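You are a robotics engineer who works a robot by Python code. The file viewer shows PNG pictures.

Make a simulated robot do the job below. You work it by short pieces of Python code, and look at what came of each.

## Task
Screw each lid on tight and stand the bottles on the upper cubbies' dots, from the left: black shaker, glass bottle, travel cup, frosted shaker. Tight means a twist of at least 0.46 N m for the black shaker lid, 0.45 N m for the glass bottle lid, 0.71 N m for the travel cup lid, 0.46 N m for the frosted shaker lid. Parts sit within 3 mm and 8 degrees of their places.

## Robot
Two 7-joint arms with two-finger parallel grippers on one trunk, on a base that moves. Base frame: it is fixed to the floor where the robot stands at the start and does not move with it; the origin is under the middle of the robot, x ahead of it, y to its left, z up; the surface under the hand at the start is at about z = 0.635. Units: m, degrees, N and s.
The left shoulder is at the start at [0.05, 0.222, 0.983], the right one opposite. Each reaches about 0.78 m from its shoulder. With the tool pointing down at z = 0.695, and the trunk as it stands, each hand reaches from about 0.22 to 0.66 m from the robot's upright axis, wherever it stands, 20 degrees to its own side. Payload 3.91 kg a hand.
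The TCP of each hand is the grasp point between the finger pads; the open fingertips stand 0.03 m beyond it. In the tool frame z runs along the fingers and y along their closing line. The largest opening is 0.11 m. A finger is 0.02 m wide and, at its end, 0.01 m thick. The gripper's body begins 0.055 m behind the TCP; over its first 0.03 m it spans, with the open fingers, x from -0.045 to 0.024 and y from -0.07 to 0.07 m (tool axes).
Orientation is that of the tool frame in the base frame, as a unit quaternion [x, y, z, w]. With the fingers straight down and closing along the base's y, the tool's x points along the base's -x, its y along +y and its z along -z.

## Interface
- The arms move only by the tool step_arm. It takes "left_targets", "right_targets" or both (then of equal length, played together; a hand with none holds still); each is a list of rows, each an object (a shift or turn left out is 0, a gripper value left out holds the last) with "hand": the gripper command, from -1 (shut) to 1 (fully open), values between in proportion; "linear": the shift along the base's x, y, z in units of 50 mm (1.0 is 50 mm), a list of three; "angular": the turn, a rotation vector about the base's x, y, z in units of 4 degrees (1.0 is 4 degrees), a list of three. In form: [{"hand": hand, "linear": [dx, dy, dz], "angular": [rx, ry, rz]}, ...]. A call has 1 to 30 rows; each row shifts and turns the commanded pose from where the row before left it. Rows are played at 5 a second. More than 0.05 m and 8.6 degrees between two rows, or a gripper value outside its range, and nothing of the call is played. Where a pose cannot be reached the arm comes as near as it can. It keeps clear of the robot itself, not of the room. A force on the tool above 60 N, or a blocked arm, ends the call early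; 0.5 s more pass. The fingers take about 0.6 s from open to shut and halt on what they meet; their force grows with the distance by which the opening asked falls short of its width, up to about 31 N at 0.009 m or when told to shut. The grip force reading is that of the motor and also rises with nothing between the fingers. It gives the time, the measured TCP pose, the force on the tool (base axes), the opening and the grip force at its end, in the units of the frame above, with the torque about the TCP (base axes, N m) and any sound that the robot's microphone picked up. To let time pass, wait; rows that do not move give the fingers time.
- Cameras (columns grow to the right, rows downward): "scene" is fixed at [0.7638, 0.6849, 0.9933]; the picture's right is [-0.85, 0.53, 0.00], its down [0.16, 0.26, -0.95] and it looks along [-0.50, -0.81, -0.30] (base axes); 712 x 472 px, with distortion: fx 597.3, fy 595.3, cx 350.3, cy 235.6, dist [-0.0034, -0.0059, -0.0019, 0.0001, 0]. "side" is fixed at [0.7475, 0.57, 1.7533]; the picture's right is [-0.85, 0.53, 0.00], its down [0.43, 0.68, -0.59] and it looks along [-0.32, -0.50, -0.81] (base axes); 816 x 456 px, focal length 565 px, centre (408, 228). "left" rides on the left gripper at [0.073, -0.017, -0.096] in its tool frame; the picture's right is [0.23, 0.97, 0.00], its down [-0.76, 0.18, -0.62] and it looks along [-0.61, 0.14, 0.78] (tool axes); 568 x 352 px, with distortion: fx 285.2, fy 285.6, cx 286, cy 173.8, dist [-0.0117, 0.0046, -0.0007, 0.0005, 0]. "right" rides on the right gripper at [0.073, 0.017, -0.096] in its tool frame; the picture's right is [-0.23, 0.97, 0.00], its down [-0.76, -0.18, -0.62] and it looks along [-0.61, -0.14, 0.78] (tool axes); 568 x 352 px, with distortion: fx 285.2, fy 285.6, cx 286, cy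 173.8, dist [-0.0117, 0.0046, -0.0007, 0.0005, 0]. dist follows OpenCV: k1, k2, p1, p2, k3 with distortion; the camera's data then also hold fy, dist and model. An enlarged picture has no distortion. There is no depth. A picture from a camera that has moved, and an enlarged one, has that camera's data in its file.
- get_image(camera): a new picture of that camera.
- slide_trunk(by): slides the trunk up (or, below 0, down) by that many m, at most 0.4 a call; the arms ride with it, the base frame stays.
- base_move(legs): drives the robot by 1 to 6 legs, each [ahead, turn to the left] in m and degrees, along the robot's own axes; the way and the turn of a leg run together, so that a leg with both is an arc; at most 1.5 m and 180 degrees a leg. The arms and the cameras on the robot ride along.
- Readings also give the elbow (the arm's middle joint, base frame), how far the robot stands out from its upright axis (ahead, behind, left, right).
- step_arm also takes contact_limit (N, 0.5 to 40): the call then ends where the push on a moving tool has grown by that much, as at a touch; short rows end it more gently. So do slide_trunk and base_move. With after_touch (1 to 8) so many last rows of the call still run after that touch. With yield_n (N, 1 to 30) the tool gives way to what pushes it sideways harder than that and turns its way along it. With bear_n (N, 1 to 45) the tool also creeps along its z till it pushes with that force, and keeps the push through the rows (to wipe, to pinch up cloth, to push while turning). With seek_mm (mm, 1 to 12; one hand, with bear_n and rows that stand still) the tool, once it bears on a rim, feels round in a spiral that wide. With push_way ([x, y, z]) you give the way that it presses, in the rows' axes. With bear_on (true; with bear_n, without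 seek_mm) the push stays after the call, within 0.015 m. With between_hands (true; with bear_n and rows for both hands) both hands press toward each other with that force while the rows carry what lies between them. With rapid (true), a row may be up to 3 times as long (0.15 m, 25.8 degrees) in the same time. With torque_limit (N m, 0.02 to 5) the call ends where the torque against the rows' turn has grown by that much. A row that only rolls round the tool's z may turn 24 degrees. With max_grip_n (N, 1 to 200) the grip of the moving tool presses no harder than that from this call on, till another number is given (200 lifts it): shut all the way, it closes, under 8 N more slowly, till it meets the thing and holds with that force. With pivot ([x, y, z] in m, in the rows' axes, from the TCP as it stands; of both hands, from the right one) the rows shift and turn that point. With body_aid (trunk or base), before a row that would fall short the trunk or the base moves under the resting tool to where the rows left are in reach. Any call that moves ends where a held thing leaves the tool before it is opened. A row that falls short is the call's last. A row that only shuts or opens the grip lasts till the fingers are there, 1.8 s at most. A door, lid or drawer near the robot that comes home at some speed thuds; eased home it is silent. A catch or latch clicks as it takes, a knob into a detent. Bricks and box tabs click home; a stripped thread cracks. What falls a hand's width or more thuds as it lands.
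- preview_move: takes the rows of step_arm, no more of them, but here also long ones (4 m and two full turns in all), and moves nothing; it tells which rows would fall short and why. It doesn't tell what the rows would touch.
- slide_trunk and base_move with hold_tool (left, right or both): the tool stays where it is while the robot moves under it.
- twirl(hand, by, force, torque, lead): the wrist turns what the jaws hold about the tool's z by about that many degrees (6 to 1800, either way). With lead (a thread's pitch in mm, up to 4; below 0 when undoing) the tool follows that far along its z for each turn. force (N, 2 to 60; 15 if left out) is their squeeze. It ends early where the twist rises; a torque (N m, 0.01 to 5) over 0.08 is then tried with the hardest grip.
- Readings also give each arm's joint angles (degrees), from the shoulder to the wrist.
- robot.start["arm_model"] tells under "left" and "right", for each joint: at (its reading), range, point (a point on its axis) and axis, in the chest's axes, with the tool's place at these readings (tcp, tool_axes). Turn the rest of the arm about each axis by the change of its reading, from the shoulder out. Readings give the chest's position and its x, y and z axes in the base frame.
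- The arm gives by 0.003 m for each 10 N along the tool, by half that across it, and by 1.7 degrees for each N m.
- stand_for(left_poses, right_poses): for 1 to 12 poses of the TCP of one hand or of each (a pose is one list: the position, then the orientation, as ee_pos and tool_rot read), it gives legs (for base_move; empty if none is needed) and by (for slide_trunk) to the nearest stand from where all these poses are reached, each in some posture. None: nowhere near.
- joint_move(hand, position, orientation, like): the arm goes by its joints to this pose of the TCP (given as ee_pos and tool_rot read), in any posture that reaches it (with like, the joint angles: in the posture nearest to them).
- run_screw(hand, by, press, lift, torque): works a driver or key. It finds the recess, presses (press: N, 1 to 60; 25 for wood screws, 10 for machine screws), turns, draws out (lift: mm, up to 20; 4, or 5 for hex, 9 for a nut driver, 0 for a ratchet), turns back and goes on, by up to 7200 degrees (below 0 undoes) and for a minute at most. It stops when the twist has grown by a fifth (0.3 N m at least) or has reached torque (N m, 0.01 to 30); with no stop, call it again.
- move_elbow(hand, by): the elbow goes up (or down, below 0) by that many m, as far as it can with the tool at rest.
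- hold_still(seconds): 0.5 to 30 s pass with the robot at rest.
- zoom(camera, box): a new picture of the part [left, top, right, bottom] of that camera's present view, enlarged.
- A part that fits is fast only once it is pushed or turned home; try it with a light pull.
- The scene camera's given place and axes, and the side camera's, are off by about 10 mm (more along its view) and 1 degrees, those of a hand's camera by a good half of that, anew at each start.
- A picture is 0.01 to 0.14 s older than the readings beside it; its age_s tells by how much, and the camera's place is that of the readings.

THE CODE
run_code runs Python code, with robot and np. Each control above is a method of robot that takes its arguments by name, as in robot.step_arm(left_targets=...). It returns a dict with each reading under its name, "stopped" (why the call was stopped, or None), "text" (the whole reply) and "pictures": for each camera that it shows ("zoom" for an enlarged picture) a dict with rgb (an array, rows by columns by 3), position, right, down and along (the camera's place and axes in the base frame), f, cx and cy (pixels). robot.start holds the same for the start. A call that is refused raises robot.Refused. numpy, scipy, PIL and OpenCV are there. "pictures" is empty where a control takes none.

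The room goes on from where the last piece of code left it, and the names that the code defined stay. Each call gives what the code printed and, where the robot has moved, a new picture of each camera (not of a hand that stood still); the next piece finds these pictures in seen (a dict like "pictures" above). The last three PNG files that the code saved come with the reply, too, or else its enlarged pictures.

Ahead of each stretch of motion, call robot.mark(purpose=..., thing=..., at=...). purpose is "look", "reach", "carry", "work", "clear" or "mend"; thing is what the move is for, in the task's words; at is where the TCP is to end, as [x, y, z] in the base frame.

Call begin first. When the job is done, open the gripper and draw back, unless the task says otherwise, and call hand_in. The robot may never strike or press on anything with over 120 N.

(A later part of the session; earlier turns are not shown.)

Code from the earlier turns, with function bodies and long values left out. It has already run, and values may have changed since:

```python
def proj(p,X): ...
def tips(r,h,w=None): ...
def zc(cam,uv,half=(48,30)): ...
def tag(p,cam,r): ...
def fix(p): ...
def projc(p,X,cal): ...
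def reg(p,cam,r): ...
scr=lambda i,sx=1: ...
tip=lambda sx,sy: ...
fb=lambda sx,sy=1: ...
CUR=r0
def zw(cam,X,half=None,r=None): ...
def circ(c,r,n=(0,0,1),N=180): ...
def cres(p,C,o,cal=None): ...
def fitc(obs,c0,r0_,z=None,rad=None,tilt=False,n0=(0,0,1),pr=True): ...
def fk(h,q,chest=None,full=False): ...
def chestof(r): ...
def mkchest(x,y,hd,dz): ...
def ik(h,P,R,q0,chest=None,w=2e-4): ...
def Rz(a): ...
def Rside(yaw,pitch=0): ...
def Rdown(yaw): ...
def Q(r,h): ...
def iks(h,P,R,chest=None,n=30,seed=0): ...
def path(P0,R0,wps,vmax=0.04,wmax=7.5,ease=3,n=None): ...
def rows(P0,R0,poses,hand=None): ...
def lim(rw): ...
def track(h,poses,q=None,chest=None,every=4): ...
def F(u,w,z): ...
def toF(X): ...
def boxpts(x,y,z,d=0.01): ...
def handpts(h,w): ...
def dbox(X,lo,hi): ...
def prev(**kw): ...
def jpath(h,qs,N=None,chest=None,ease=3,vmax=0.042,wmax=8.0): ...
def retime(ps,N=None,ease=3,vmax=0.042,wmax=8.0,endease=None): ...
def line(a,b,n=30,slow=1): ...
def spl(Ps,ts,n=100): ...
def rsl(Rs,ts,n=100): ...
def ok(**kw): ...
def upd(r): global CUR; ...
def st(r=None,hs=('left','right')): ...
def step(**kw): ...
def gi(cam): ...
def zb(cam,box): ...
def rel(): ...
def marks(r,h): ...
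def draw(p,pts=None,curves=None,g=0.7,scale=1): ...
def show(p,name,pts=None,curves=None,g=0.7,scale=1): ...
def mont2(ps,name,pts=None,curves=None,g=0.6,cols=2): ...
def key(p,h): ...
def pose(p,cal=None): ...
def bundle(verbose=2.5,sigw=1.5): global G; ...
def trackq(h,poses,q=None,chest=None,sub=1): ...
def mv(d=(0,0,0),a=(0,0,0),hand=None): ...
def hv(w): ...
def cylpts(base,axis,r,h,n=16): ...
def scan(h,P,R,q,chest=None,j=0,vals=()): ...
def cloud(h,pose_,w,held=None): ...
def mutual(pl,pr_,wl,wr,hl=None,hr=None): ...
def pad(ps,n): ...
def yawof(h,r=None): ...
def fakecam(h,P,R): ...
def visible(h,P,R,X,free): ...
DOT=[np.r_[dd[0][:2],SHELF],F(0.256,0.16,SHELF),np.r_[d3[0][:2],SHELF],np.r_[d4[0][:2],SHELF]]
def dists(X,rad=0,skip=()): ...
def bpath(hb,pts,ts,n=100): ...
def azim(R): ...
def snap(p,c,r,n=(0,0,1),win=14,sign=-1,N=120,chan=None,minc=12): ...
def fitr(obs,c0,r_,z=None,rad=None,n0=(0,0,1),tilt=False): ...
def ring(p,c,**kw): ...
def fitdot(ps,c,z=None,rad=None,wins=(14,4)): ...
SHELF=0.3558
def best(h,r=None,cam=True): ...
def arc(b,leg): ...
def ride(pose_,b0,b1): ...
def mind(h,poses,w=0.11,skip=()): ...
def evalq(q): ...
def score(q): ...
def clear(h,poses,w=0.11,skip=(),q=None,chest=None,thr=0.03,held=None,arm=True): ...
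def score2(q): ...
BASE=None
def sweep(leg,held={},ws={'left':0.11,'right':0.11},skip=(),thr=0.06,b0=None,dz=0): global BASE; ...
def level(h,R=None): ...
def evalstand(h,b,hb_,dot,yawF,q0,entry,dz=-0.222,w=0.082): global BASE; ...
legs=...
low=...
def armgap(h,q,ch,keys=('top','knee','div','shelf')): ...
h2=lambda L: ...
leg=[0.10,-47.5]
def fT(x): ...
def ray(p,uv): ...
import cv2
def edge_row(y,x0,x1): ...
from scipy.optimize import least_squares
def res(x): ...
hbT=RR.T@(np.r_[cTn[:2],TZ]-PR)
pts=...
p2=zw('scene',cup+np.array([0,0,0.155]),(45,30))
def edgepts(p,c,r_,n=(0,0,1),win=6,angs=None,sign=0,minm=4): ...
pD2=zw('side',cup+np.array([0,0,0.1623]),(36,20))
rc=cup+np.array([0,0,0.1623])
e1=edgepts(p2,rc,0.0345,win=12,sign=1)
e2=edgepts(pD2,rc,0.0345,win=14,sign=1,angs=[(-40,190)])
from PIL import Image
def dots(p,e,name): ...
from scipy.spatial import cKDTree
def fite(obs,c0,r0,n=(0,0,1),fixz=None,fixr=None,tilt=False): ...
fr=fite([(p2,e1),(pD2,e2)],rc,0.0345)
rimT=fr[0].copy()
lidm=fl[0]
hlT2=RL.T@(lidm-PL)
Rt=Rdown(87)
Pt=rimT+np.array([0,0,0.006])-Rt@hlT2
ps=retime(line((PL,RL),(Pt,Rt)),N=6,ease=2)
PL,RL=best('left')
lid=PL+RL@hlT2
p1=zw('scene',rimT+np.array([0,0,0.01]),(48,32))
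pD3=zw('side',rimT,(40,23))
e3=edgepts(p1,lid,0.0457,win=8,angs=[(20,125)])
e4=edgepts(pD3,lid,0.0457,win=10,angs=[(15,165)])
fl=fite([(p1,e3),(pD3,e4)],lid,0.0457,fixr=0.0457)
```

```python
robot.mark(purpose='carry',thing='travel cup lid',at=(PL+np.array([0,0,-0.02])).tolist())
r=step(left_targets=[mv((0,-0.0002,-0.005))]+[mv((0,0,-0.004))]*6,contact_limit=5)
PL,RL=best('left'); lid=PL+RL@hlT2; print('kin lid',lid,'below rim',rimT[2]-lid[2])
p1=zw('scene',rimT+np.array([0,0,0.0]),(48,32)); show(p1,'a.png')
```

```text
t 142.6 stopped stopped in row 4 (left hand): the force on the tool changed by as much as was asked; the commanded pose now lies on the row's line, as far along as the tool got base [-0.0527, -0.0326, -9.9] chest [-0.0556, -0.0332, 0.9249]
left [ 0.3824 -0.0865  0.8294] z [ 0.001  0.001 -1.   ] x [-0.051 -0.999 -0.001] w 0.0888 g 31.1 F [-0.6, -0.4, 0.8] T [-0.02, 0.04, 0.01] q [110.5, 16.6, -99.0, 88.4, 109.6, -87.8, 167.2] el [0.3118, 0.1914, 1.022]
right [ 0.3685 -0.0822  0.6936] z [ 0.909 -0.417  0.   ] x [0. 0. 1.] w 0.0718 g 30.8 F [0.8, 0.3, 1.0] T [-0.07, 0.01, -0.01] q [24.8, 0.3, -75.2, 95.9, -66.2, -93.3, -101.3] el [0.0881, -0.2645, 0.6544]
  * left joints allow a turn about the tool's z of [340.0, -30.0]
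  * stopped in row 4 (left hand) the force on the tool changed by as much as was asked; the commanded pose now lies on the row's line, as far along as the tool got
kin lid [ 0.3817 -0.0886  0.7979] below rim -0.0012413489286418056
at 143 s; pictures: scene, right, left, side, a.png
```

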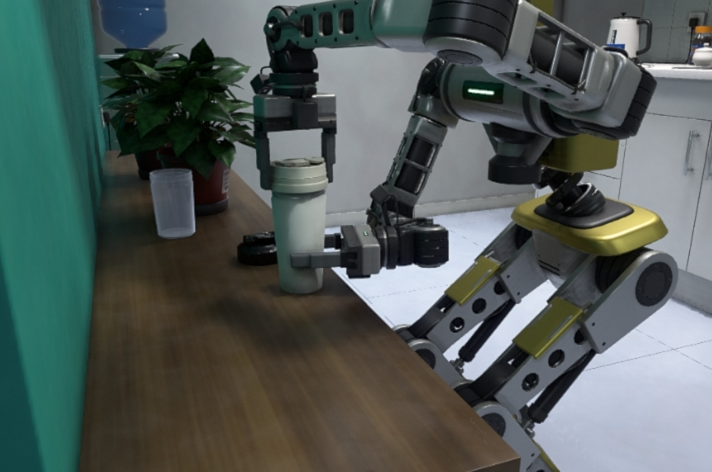

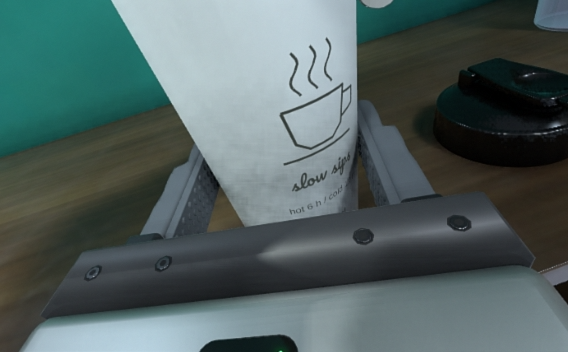

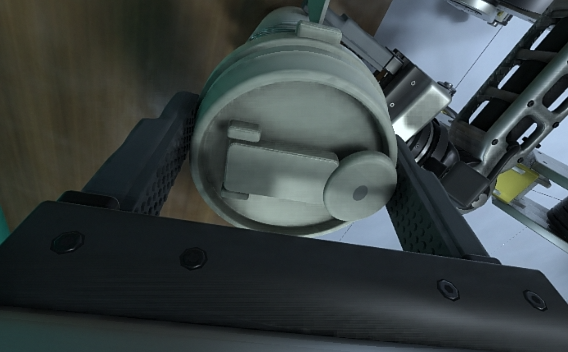

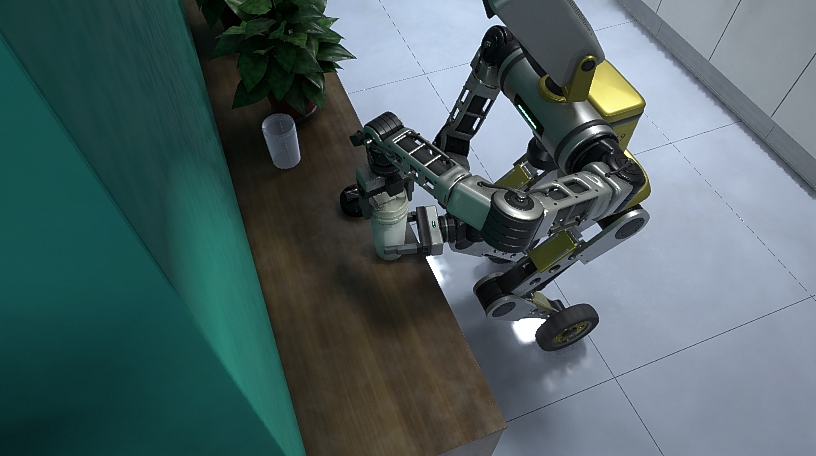

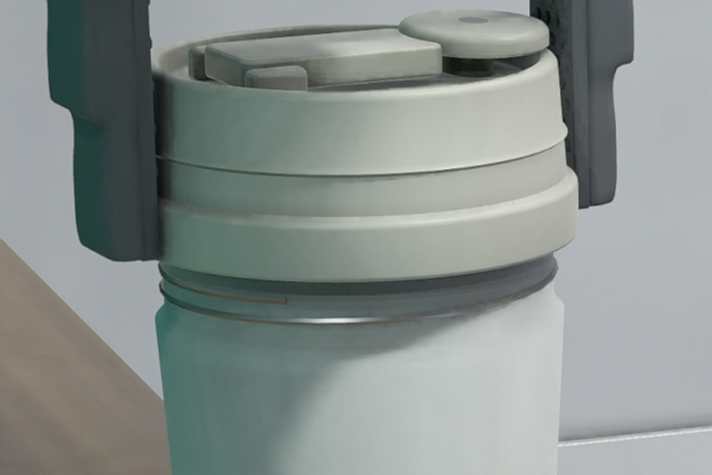

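```python
pD3=zw('side',rimT,(40,23))
e3=edgepts(p1,lid,0.0457,win=8,angs=[(20,135)]); e4=edgepts(pD3,lid,0.0457,win=10,angs=[(15,165)])
fl=fite([(p1,e3),(pD3,e4)],lid,0.0457,fixr=0.0457)
fl=fite([(p1,e3),(pD3,e4)],lid,0.0457,fixr=0.0457,tilt=True)
print('mm/px',np.linalg.norm(rimT-p1['position'])/p1['f']*1000)
cv=[circ(rimT-np.array([0,0,0.002]),0.0393),circ(fl[0],0.0457),circ(rimT-np.array([0,0,0.0135]),0.0405)]
show(p1,'a.png',curves=cv,scale=2); show(pD3,'b.png',curves=cv)
pr1=zb('right',[60,0,420,223]); show(pr1,'c.png')
```

```text
fit [ 0.3816 -0.0879  0.7977] 0.0457 [0. 0. 1.] med res mm 0.08
fit [ 0.3817 -0.0879  0.7977] 0.0457 [-0.003  0.003  1.   ] med res mm 0.08
mm/px 0.2040049677179079
at 143 s; pictures: a.png, b.png, c.png
```

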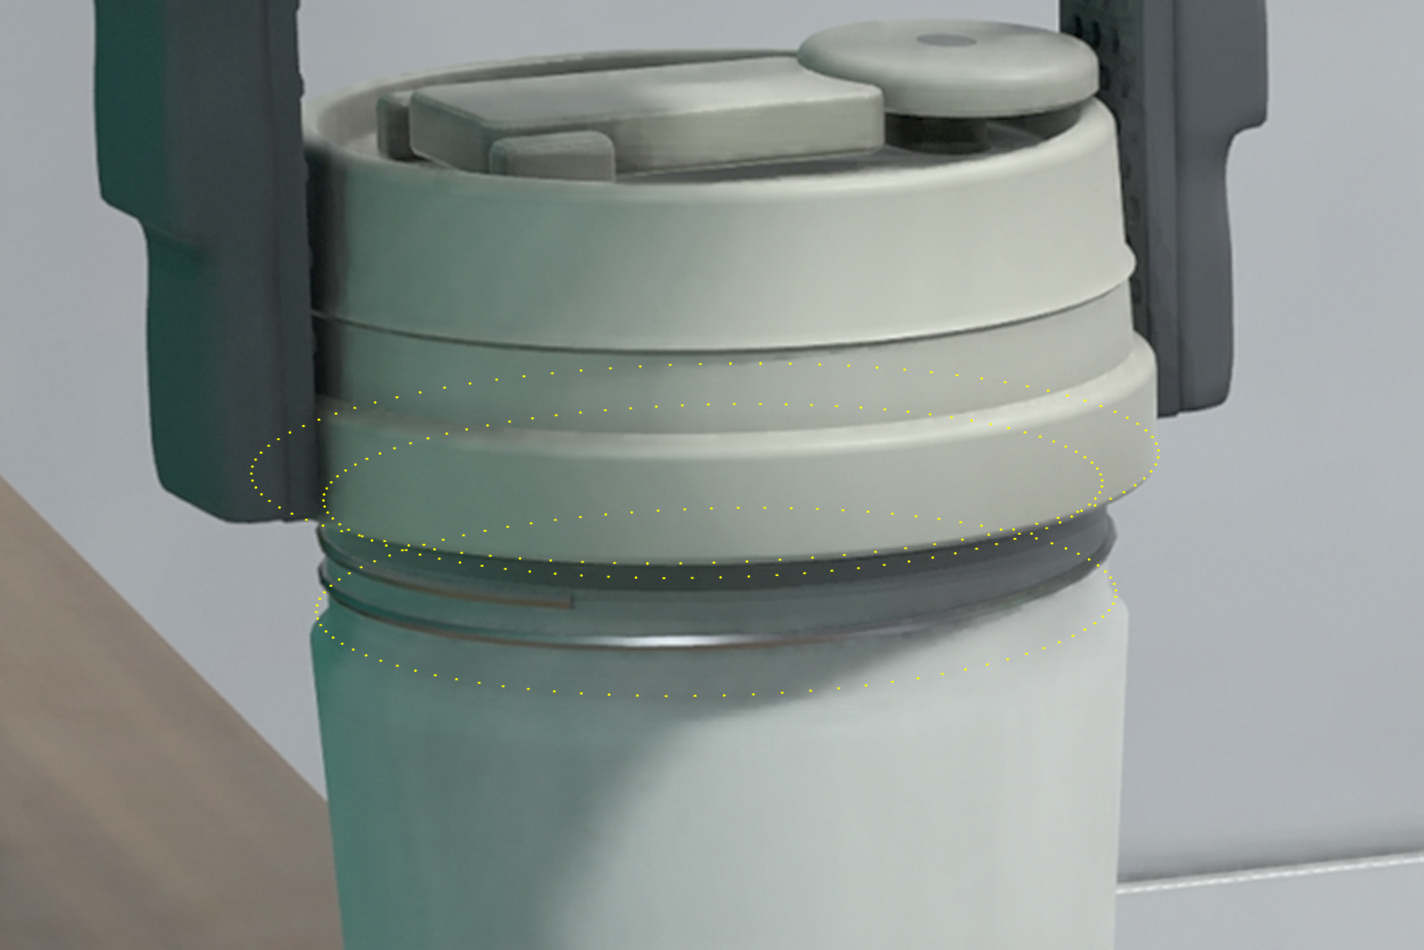

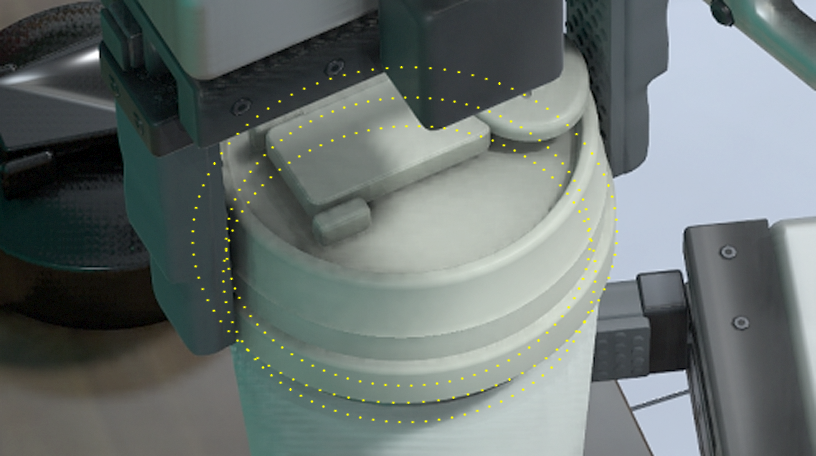

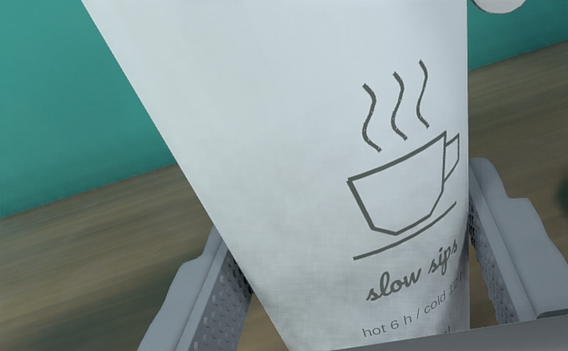

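```python
def lr(p,c,r_,z,win=10):
    # left/right silhouette at height z -> lateral offset (m) along the horizontal normal to the view, and radius
    o=np.array(p['position']); v=np.r_[(c-o)[:2],0]; v/=np.linalg.norm(v); s=np.array([v[1],-v[0],0])
    G=cv2.GaussianBlur(p['rgb'].astype(np.float32),(0,0),1.0); out=[]
    for sg in (-1,1):
        X=np.r_[c[:2],z]+sg*r_*s; ds=np.arange(-win,win+0.01,0.25)*1e-3*0.2
        U=np.array([proj(p,X+d*s) for d in ds]).astype(np.float32)
        val=cv2.remap(G,U[None,:,0],U[None,:,1],cv2.INTER_LINEAR)[0]
        d=np.linalg.norm(val[4:]-val[:-4],axis=1); k=int(np.argmax(d)); out.append(sg*r_+ds[k+2])
    return (out[0]+out[1])/2,(out[1]-out[0])/2,s
for nm,p in (('before',p2),('now',p1)):
    for z in (0.780,0.775,0.770,0.765):
        a,b,s_=lr(p,rimT,0.0412,z); print(nm,z,round(a*1000,2),round(b*1000,2))
print(s_, (fl[0]-rimT)@s_)
for nm,p in (('before',pD2),('now',pD3)):
    e=edgepts(p,rimT-np.array([0,0,0.0085]),0.0401,win=7,angs=[(70,115)],sign=1)
    print(nm,len(e)); fite([(p,e)],rimT-np.array([0,0,0.0085]),0.0401,fixz=rimT[2]-0.0085,fixr=0.0401)
    dots(p,e,nm+'.png')
```

```text
before 0.78 0.13 41.52
before 0.775 0.03 41.28
before 0.77 0.05 40.95
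before 0.765 0.07 40.62
now 0.78 0.22 41.53
now 0.775 0.2 41.25
now 0.77 0.2 40.95
now 0.765 0.28 40.62
[-0.8949  0.4463  0.    ] -0.0006572073625221614
before 23
fit [ 0.3814 -0.0879  0.7882] 0.0401 [0. 0. 1.] med res mm 0.03
now 21
fit [ 0.3796 -0.0875  0.7882] 0.0401 [0. 0. 1.] med res mm 0.08
at 143 s; pictures: before.png, now.png
```

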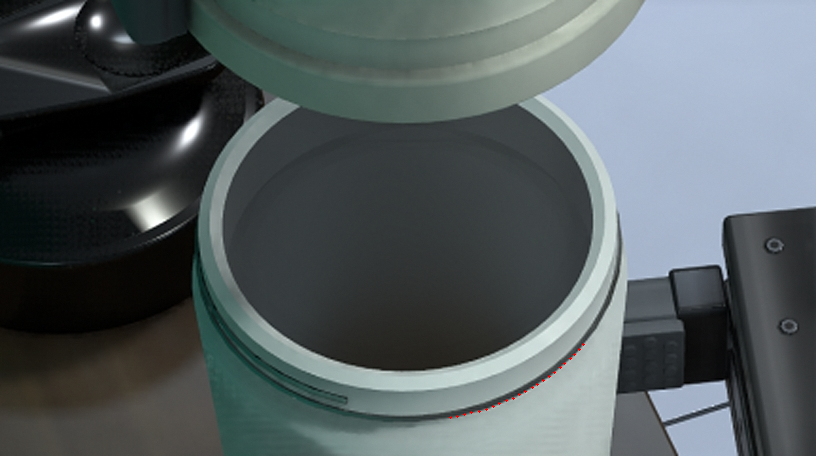

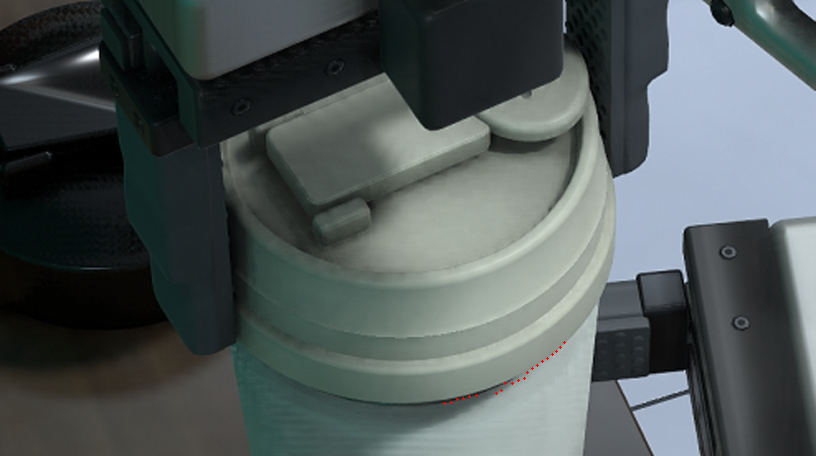

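```python
r=step(left_targets=[mv((-0.0009,0.0004,0))]+[mv()]*4,bear_n=4)
print(r['text'][-700:])
PL,RL=best('left'); lid=PL+RL@hlT2; print('kin lid',lid,'below rim',rimT[2]-lid[2])
p1=zw('scene',rimT+np.array([0,0,0.0]),(48,32)); show(p1,'a.png')
```

```text
t 143.9 stopped None base [-0.0527, -0.0326, -9.9] chest [-0.0557, -0.0332, 0.925]
left [ 0.3804 -0.0863  0.8286] z [ 0.001 -0.001 -1.   ] x [-0.048 -0.999  0.001] w 0.0888 g 31.2 F [0.8, 0.6, 1.9] T [-0.01, 0.12, -0.03] q [110.4, 16.8, -98.9, 88.7, 109.6, -87.8, 167.4] el [0.3122, 0.1917, 1.0199]
right [ 0.3682 -0.0822  0.6937] z [ 0.908 -0.419  0.001] x [-0.002 -0.001  1.   ] w 0.0718 g 30.9 F [0.0, -0.6, -0.2] T [0.07, -0.07, 0.0] q [24.7, 0.2, -75.3, 95.8, -66.3, -93.4, -101.1] el [0.0881, -0.2645, 0.6544]
  * left_mean force [0.57, -0.38, 3.46]
  * right_mean force [0.08, 0.2, 0.06]
  * left joints allow a turn about the tool's z of [340.0, -30.0]
bow: [0.3122, 0.1917, 1.0199]
right_ee_pos: [0.3682, -0.0822, 0.6937]
right_tool_rot: [0.69, -0.152, 0.691, 0.151]
right_force: [0.0, -0.6, -0.2]
right_mean force: [0.08, 0.2, 0.06]
right_wrist_torque: [0.07, -0.07, 0.0]
right_gripper_width: 0.0718
right_grasp_force: 30.9
right_joint angles: [24.7, 0.2, -75.3, 95.8, -66.3, -93.4, -101.1]
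right_elbow: [0.0881, -0.2645, 0.6544]
left joints allow a turn about the tool's z of: [340.0, -30.0]
trunk travel left (down, up): [-0.166, 0.316]
robot x, y, heading: [-0.0527, -0.0326, -9.9]
stands out: [0.5, 0.293, 0.35, 0.293]
chest position: [-0.0557, -0.0332, 0.925]
chest axes: [[0.9842, -0.1768, 0.0001], [0.1768, 0.9842, 0.0], [-0.0001, 0.0001, 1.0]]
kin lid [ 0.3804 -0.0882  0.7974] below rim -0.0007455432543197471
at 144 s; pictures: scene, right, side, a.png
```

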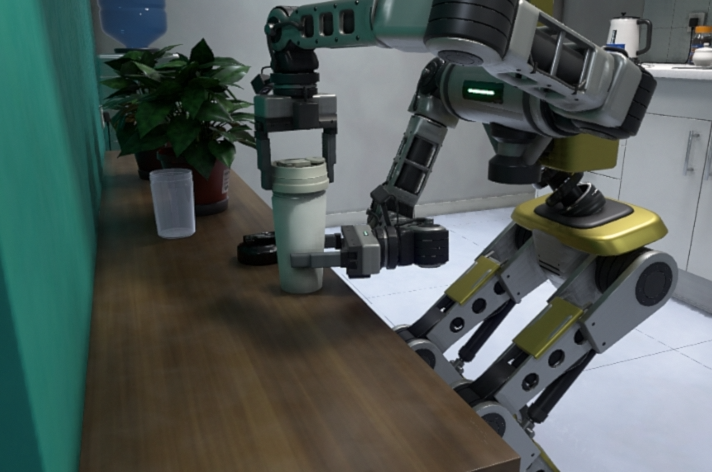

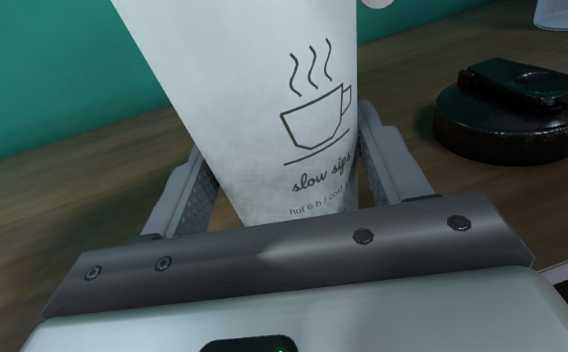

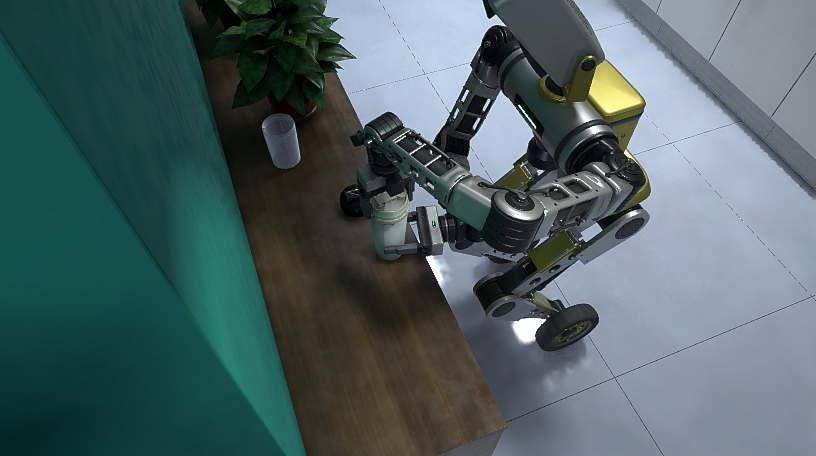

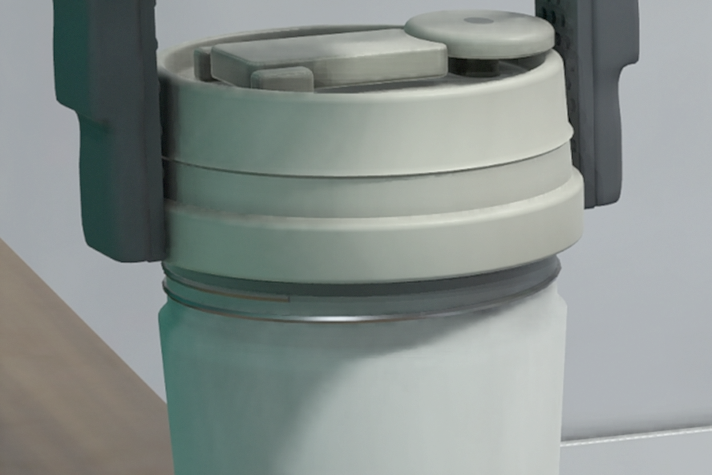

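```python
robot.mark(purpose='mend',thing='travel cup lid',at=(PL+np.array([0,0,0.0015])).tolist())
r=step(left_targets=[mv((0,0,0.0022))])
PL,RL=best('left'); lid=PL+RL@hlT2; print('kin lid',lid,'below rim',rimT[2]-lid[2])
def meas():
    global p1,pD3,fl
    p1=zw('scene',rimT+np.array([0,0,0.0]),(48,32)); pD3=zw('side',rimT,(40,23))
    e3=edgepts(p1,lid,0.0457,win=6,angs=[(20,135)]); e4=edgepts(pD3,lid,0.0457,win=8,angs=[(15,165)])
    fl=fite([(p1,e3),(pD3,e4)],lid,0.0457,fixr=0.0457)
    a=[lr(p1,rimT,0.0412,z) for z in (0.78,0.775,0.77)]; s_=a[0][2]
    print('cup lateral',[round(x[0]*1000,2) for x in a],'lid lateral',round((fl[0]-rimT)@s_*1000,2),'lid depth',round((fl[0]-rimT)@np.array([-s_[1],s_[0],0])*1000,2))
    dots(p1,e3,'a.png');dots(pD3,e4,'b.png')
meas()
```

```text
t 144.3 stopped None base [-0.0527, -0.0326, -9.9] chest [-0.0556, -0.0332, 0.9249]
left [ 0.3823 -0.0863  0.8276] z [ 0.     0.003 -1.   ] x [-0.051 -0.999 -0.003] w 0.0888 g 31.1 F [0.9, 0.5, -0.8] T [-0.01, 0.01, 0.0] q [110.6, 16.7, -98.9, 88.7, 109.6, -87.9, 167.4] el [0.3122, 0.1917, 1.0199]
right [ 0.3684 -0.0822  0.6936] z [ 0.909 -0.417 -0.001] x [ 0.001 -0.     1.   ] w 0.0718 g 30.7 F [0.9, 0.3, 0.4] T [0.0, 0.02, 0.01] q [24.7, 0.2, -75.2, 95.9, -66.1, -93.4, -101.4] el [0.0881, -0.2645, 0.6544]
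  * left joints allow a turn about the tool's z of [340.0, -30.0]
kin lid [ 0.3812 -0.0882  0.7971] below rim -0.000390951236671766
fit [ 0.3806 -0.0875  0.7979] 0.0457 [0. 0. 1.] med res mm 0.08
cup lateral [np.float64(0.43), np.float64(0.38), np.float64(0.4)] lid lateral 0.48 lid depth -0.13
at 144 s; pictures: scene, right, side, a.png, b.png
```

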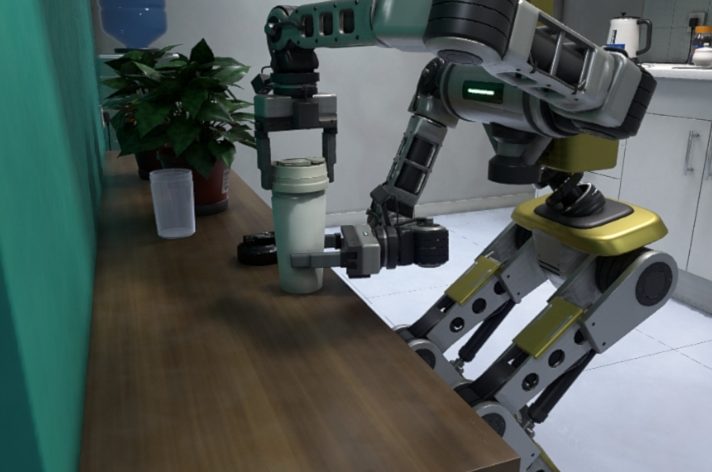

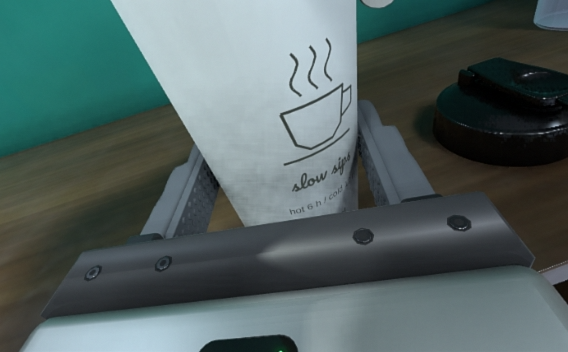

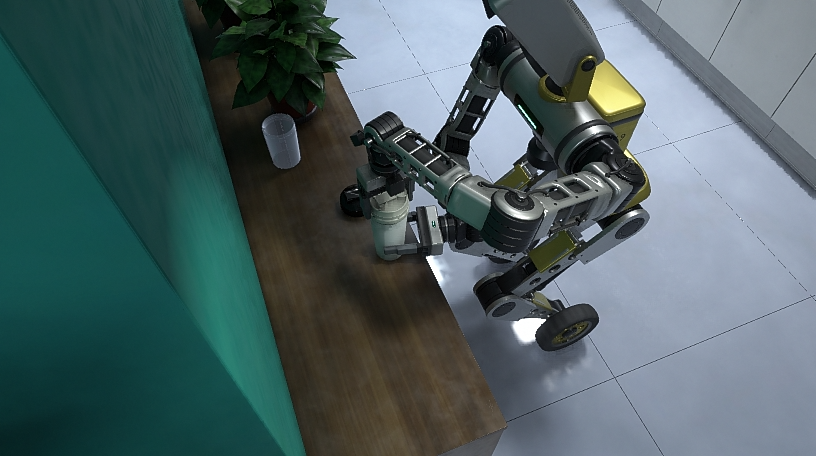

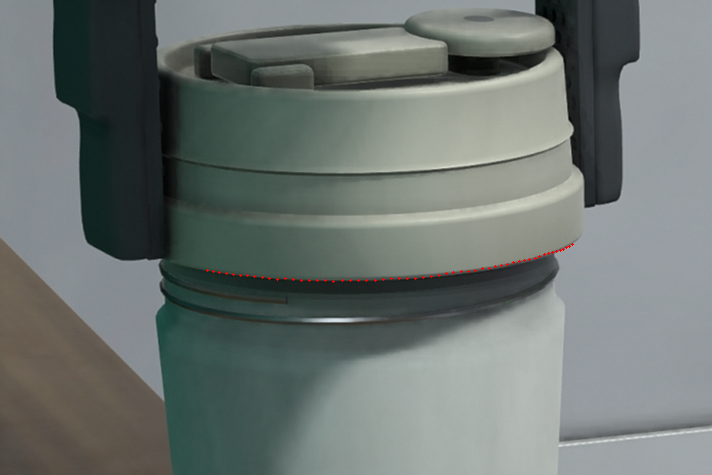

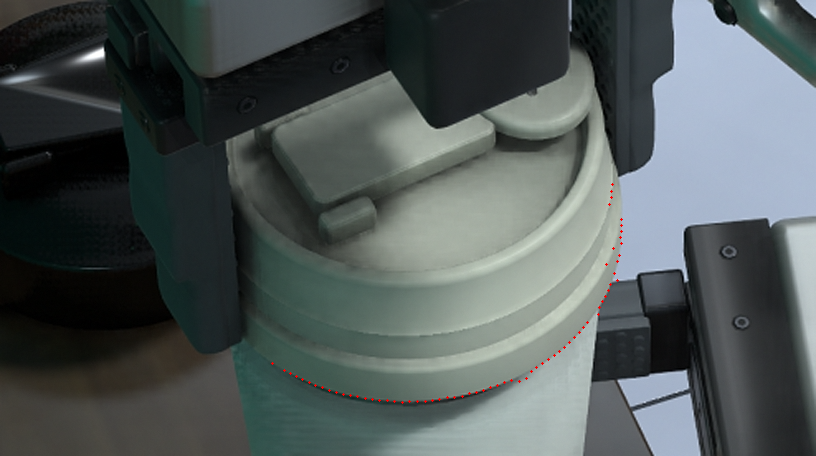

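```python
robot.mark(purpose='carry',thing='travel cup lid',at=(PL+np.array([0,0,-0.008])).tolist())
r=step(left_targets=[mv()]*5,bear_n=8,seek_mm=3)
print(r['text'][:600])
PL,RL=best('left'); lid=PL+RL@hlT2; print('kin lid',lid,'below rim',rimT[2]-lid[2])
meas()
```

```text
t 162.1 stopped None base [-0.0527, -0.0326, -9.9] chest [-0.056, -0.0333, 0.925]
left [ 0.381  -0.0857  0.8158] z [-0.003 -0.011 -1.   ] x [-0.065 -0.998  0.011] w 0.0888 g 31.1 F [-2.2, -4.7, 7.5] T [-0.24, 0.15, 0.12] q [107.1, 17.8, -96.8, 90.0, 106.6, -87.9, 167.3] el [0.3187, 0.1975, 1.0069]
right [ 0.368  -0.0804  0.6936] z [ 0.909 -0.417 -0.003] x [0.005 0.005 1.   ] w 0.0718 g 31.0 F [1.4, 4.2, -0.5] T [-0.22, 0.19, 0.0] q [24.8, 0.1, -75.2, 95.9, -65.9, -93.3, -101.9] el [0.0867, -0.2628, 0.656]
  * left_mean force [-1.41, -0.99, 6.91]
  * right_mean force [1.57, 1.38, -0.96]
  * left joints allow a turn about the tool's z of [340.0, 0.0]
  * the left tool went since the first touch [-0.0001, 0.0017, 0.0002]
time: 162.1
left_ee_pos: [0.381, -0.0857, 0.8158]
left_tool_rot: [-0.684, 0.73, -0.003, -0.005]
left_force: [-2.2, -4.7, 7.5]
left_mean force: [-1.41, -0.99, 6.91]
left_wrist_torque: [-0.24, 0.15, 0.12]
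left_gripper_width: 0.0888
left_grasp_force: 31.1
left_joint angles: [107.1, 17.8, -96.8, 90.0, 106.6, -87.9, 167.3]
left_elbow: [0.3187, 0.1975, 1.0069]
right_ee_pos: [0.368, -0.0804, 0.6936]
right_tool_rot: [0.692, -0.149, 0.689, 0.153]
right_force: [1.4, 4.2, -0.5]
right_mean force: [1.57, 1.38, -0.96]
right_wrist_torque: [-0.22, 0.19, 0.0]
right_gripper_width: 0.0718
right_grasp_force: 31.0
kin lid [ 0.3802 -0.0876  0.7848] below rim 0.011911936542424395
fit [ 0.38   -0.0866  0.784 ] 0.0457 [0. 0. 1.] med res mm 0.09
cup lateral [np.float64(-1.5), np.float64(1.3), np.float64(1.38)] lid lateral 1.43 lid depth -0.73
at 162 s; pictures: scene, right, left, side, a.png, b.png
```

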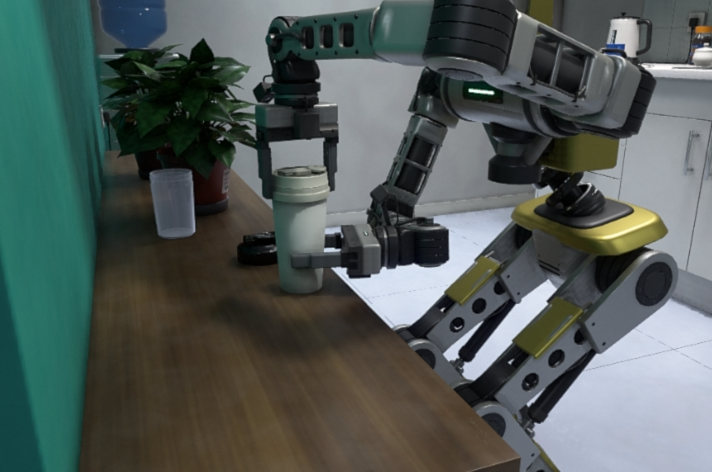

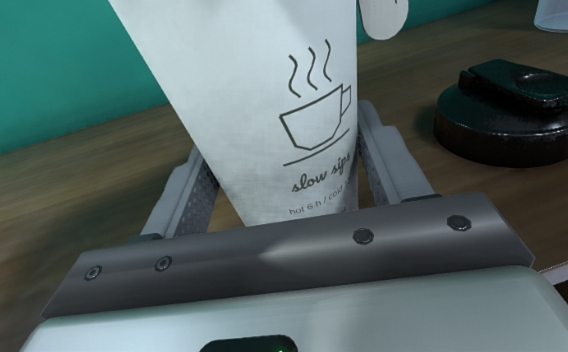

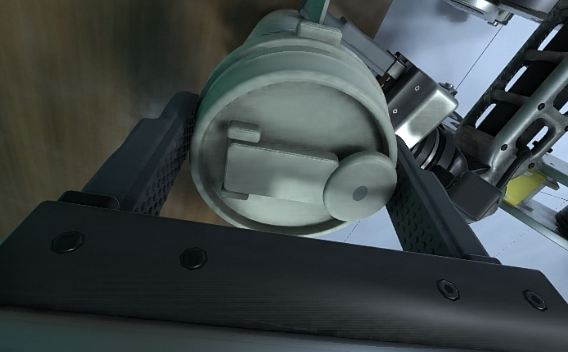

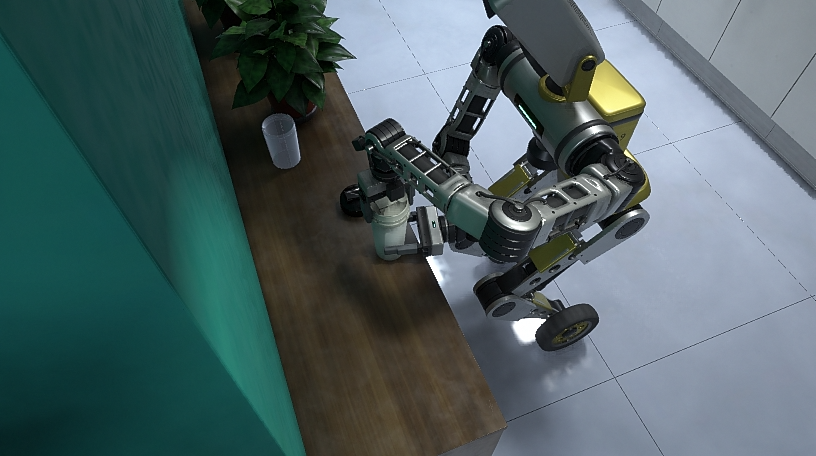

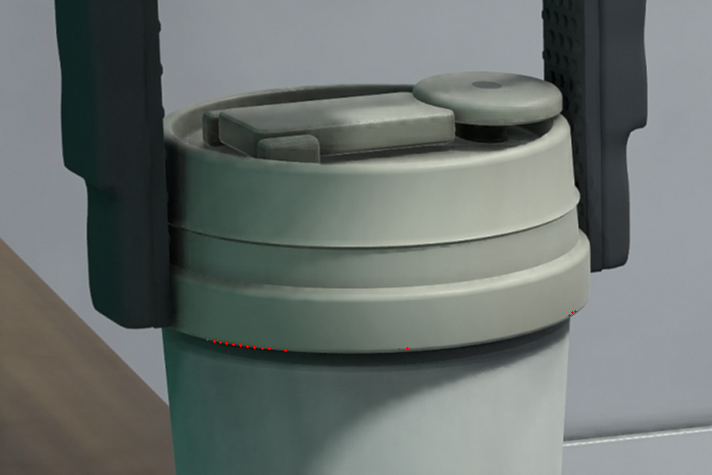

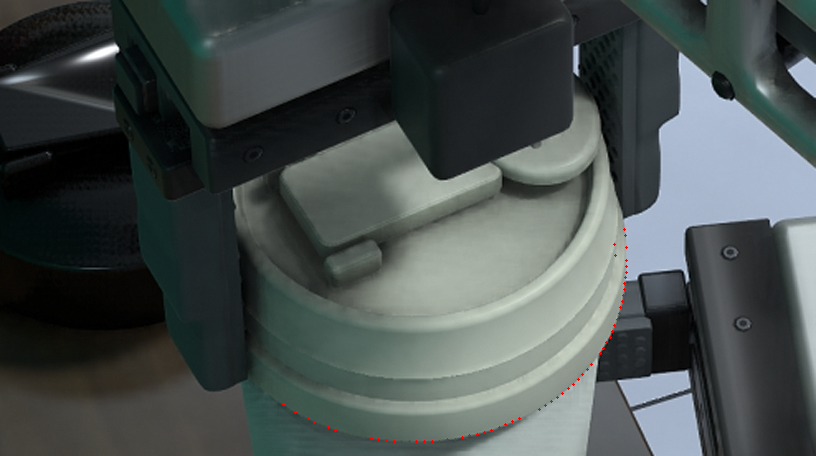

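```python
angs=[4,8]+[12.8]*23+[11,7]
print(sum(angs))
rw=[mv(a=(0,0,-a)) for a in angs]
rw[0]=mv((-0.0002,-0.0013,0),(0,0,-angs[0])); rw[1]=mv((-0.0002,-0.0012,0),(0,0,-angs[1]))
piv=(RL@np.array([0.0008,0,0])).tolist()
print(ok(left_targets=rw))
y0=yawof('left'); q70=Q(CUR,'left')[6]
robot.mark(purpose='work',thing='travel cup lid',at=(PL+np.array([0,-0.001,-0.003])).tolist())
r=step(left_targets=rw,bear_n=5,torque_limit=0.35,pivot=piv)
print('turned',(y0-yawof('left'))%360)
PL,RL=best('left'); lid=PL+RL@hlT2; print('kin lid',lid,'below rim',rimT[2]-lid[2])
p1=zw('scene',rimT+np.array([0,0,-0.03]),(90,60)); show(p1,'a.png')
```

```text
324.40000000000003
every row is in reach
t 167.1 stopped stopped in row 23 (left hand): the torque grew by the amount asked; the commanded pose is now the measured one base [-0.0527, -0.0326, -9.9] chest [-0.0557, -0.0332, 0.925]
left [ 0.3797 -0.0872  0.8129] z [ 0.002 -0.004 -1.   ] x [0.981 0.193 0.002] w 0.0888 g 31.5 F [-1.0, 2.2, 1.5] T [0.13, 0.08, -0.85] q [92.7, 16.8, -78.7, 90.2, 92.5, -101.8, -84.8] el [0.3281, 0.194, 0.9419]
right [ 0.3675 -0.0807  0.6932] z [ 0.914 -0.407 -0.002] x [ 0.001 -0.003  1.   ] w 0.0718 g 31.3 F [0.8, -0.5, -1.6] T [0.06, 0.0, 0.78] q [24.6, 0.6, -75.3, 96.3, -66.0, -92.9, -101.1] el [0.0822, -0.265, 0.6571]
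  * left joints allow a turn about the tool's z of [80.0, -250.0]
  * stopped in row 23 (left hand) the torque grew by the amount asked; the commanded pose is now the measured one
turned 255.13800435773493
kin lid [ 0.3814 -0.0872  0.7816] below rim 0.015094346908567258
at 167 s; pictures: scene, right, left, side, a.png
```

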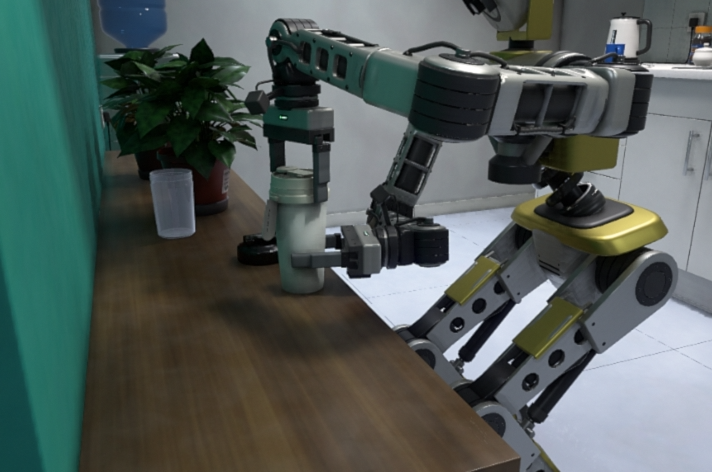

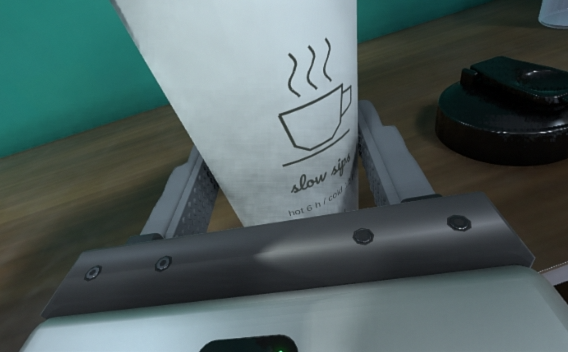

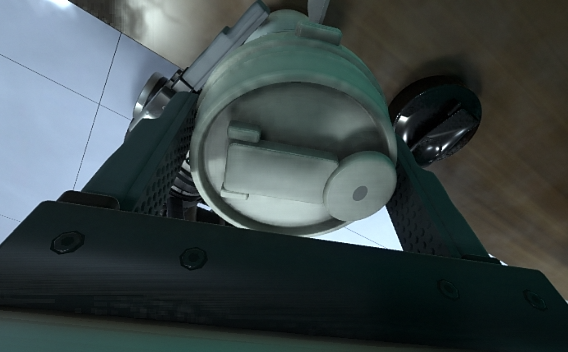

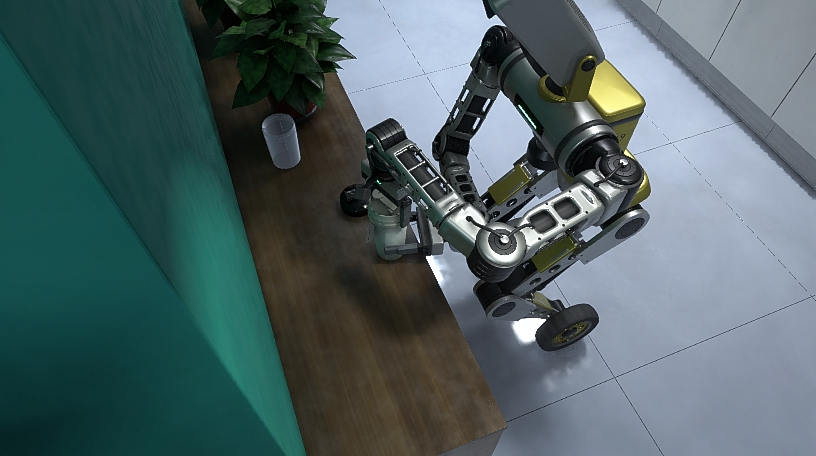

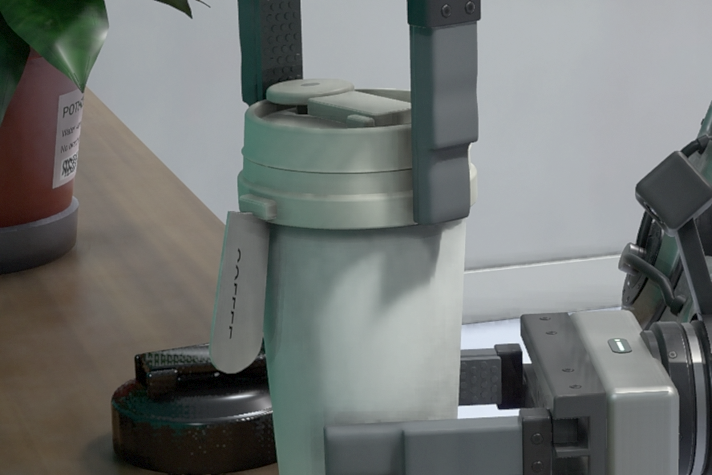

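```python
piv=(RL@np.array([0.0008,0,0])).tolist()
pLa=gi('left'); pRa=gi('right')
r=step(left_targets=[mv(a=(0,0,-a)) for a in (2,2,2,1.5,1)]+[mv()]*2,pivot=piv)
print('turned',(y0-yawof('left'))%360)
print([l for l in r['text'].split('\n') if 'sound' in l or 'torque' in l])
```

```text
t 168.5 stopped None base [-0.0527, -0.0326, -9.9] chest [-0.0556, -0.0332, 0.925]
left [ 0.38   -0.0873  0.8141] z [ 0.001 -0.01  -1.   ] x [ 0.994  0.106 -0.001] w 0.0888 g 31.3 F [-3.2, -0.8, -0.3] T [-0.05, 0.25, 0.9] q [92.3, 16.9, -78.3, 90.2, 92.4, -101.7, -90.0] el [0.3317, 0.1929, 0.9405]
right [ 0.3695 -0.084   0.6932] z [ 0.888 -0.459 -0.   ] x [-0.  0.  1.] w 0.072 g 30.9 F [1.7, 2.1, -0.8] T [-0.05, 0.02, -0.82] q [24.6, -1.4, -74.7, 94.0, -67.2, -95.2, -101.2] el [0.0884, -0.2576, 0.6569]
  * left_mean force [-2.21, -1.3, -0.05]
  * right_mean force [1.97, 2.15, -0.86]
  * left joints allow a turn about the tool's z of [80.0, -260.0]
turned 260.2006577893074
['left_wrist_torque: [-0.05, 0.25, 0.9]', 'right_wrist_torque: [-0.05, 0.02, -0.82]']
at 169 s; pictures: scene, right, left, side
```

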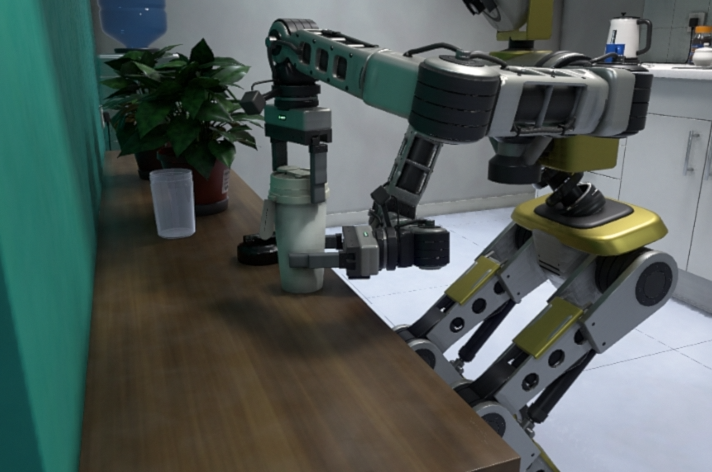

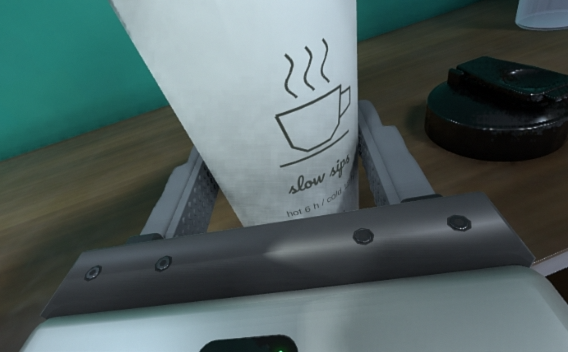

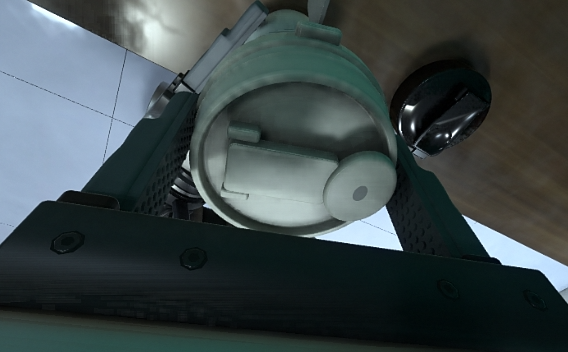

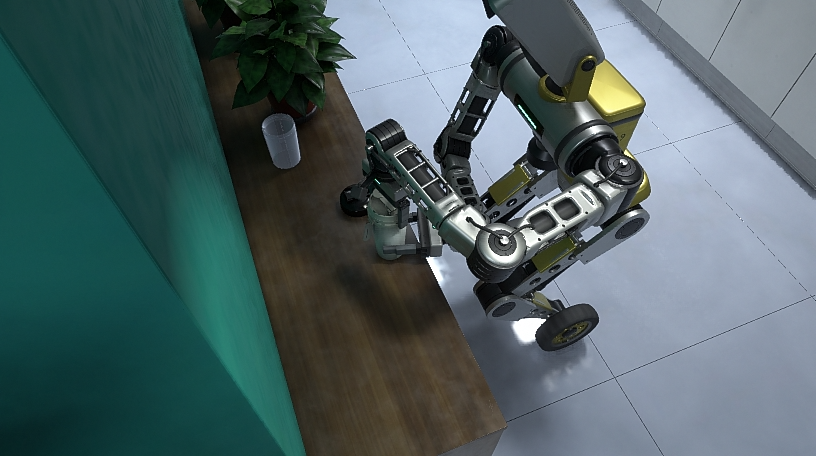

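```python
import dis
ins=[(i.opname,i.argrepr) for i in dis.get_instructions(evalstand)]
print(' '.join(a for o,a in ins if a)[:2500])
print('legs',legs,'leg',leg,'pts',pts,'low',low if not hasattr(low,'__len__') or len(low)<8 else len(low),'BASE',BASE,'DOT',DOT)
print(dists(np.array([[0.3,0,0.5]]),0.0) if True else '')
```

```text
mkchest + NULL b dz INTRINSIC_LIST_TO_TUPLE ch, b BASE toF + NULL dot d0 bpath + NULL hb_, entry d0 0 d0 1 SHELF yawF + np linspace + NULL|self 0 1 len + NULL entry 1 + 9 ps, q0 q m 0 emax ps to L4 p r ik + NULL h, p r q, ch q e a max + NULL emax e emax fk + NULL h, q ch True 2 pts np linspace + NULL|self pts 3 pts 5 10 fa dists + NULL np vstack + NULL|self fa p 0.14 r None None 2 * - 0.05 ('glass', 'travel', 'frost', 'plant', 'pot') o fa np r_ b None 2 0 - Rz + NULL b 2 @ Y Y None None 0 0.05 - 0.07 - min + NULL|self o 'trunk' ('knee', 'div', 'top', 'shelf', 'trunk') to L3 k min + NULL m get + NULL|self k 9 o k m k to L2 to L1 None BASE np round + NULL|self q round + NULL emax 4 m items + NULL|self k v to L6 k v k round + NULL float + NULL v 3 to L5 v k v k
legs [[-0.2, -40], [0, 65]] leg [0.1, -47.5] pts [(np.float64(0.8091774845778861), np.float64(0.05835246601361724), 0.6346, -42), (np.float64(0.7971774845778861), np.float64(0.05835246601361724), 0.6696000000000001, -41), (0.72, 0.055, 0.7006000000000001, -38), (0.62, 0.058, 0.7066, -33), (0.53, 0.065, 0.6946000000000001, -28), (0.478, 0.07, 0.6596000000000001, -25.5), (0.47, 0.07, 0.6351, -25)] low (array([0.2772, 0.1624, 0.5055]), array([[-0.    ,  0.4067,  0.9135],
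       [ 0.    , -0.9135,  0.4067],
       [ 1.    ,  0.    , -0.    ]])) BASE None DOT [array([0.535 , 0.2556, 0.3558]), array([0.507 , 0.1081, 0.3558]), array([ 0.4735, -0.069 ,  0.3558]), array([ 0.4458, -0.2175,  0.3558])]
{'frost': np.float64(0.4855732552512829), 'lidA': np.float64(0.25387656778840995), 'plant': np.float64(0.5534011504784447), 'pot': np.float64(0.5745819604667134), 'black': np.float64(0.30021226936846573), 'loop': np.float64(0.2816915481282715), 'glass': np.float64(0.19252646530960896), 'leaf1': np.float64(0.5485762434202895), 'leaf2': np.float64(0.5339138567369657), 'top': np.float64(0.1175837150958274), 'shelf': np.float64(0.1462688280384331), 'div': np.float64(0.05176875123639984), 'wall': np.float64(0.40951387475975015), 'knee': np.float64(0.12728883963308024)}
at 169 s; pictures: none, as the robot has not moved
```

```python
bnow=np.array(CUR['robot x, y, heading']); qR=np.array(Q(CUR,'right'))
d0=toF(DOT[2]); print(d0)
res_=[]
for L in (-0.06,-0.10,-0.14,-0.18):
    for th in (0,10,20,30,40):
        b=arc(bnow,[L,th]); 
        for ye,yf in ((25,0),(25,10),(35,15),(10,-5)):
            # entry: start outside, offset to the right so the hand slides along its own axis
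            ent=[(d0[0]+0.24*np.tan(np.radians((ye+yf)/2+10.67))*0.6,-0.085,SHELF+0.03,ye),(d0[0]+0.10*np.tan(np.radians(yf+10.67))*0.6,0.05,SHELF+0.025,(ye+yf)/2)]
            q,e,m=evalstand('right',b,hbT,DOT[2],yf,np.array([25,20,-70,110,-55,-50,-100.]),ent,dz=-0.222,w=0.072)
            res_.append((L,th,ye,yf,np.round(toF(np.r_[b[:2],0])[:2],3),q,e,m))
for x in res_:
    if x[6]<0.002 and min(x[7].values())>0.0: print(x)
```

```text
[0.4353 0.1588 0.3558]
(-0.18, 10, 35, 15, array([ 0.515, -0.544]), array([ 53.,  -8., -90.,   8., -94., -36.,  -6.]), np.float64(0.0003), {'knee': 0.012, 'div': 0.078, 'top': 0.121, 'shelf': 0.01, 'trunk': 0.034})
at 169 s; pictures: none, as the robot has not moved
```

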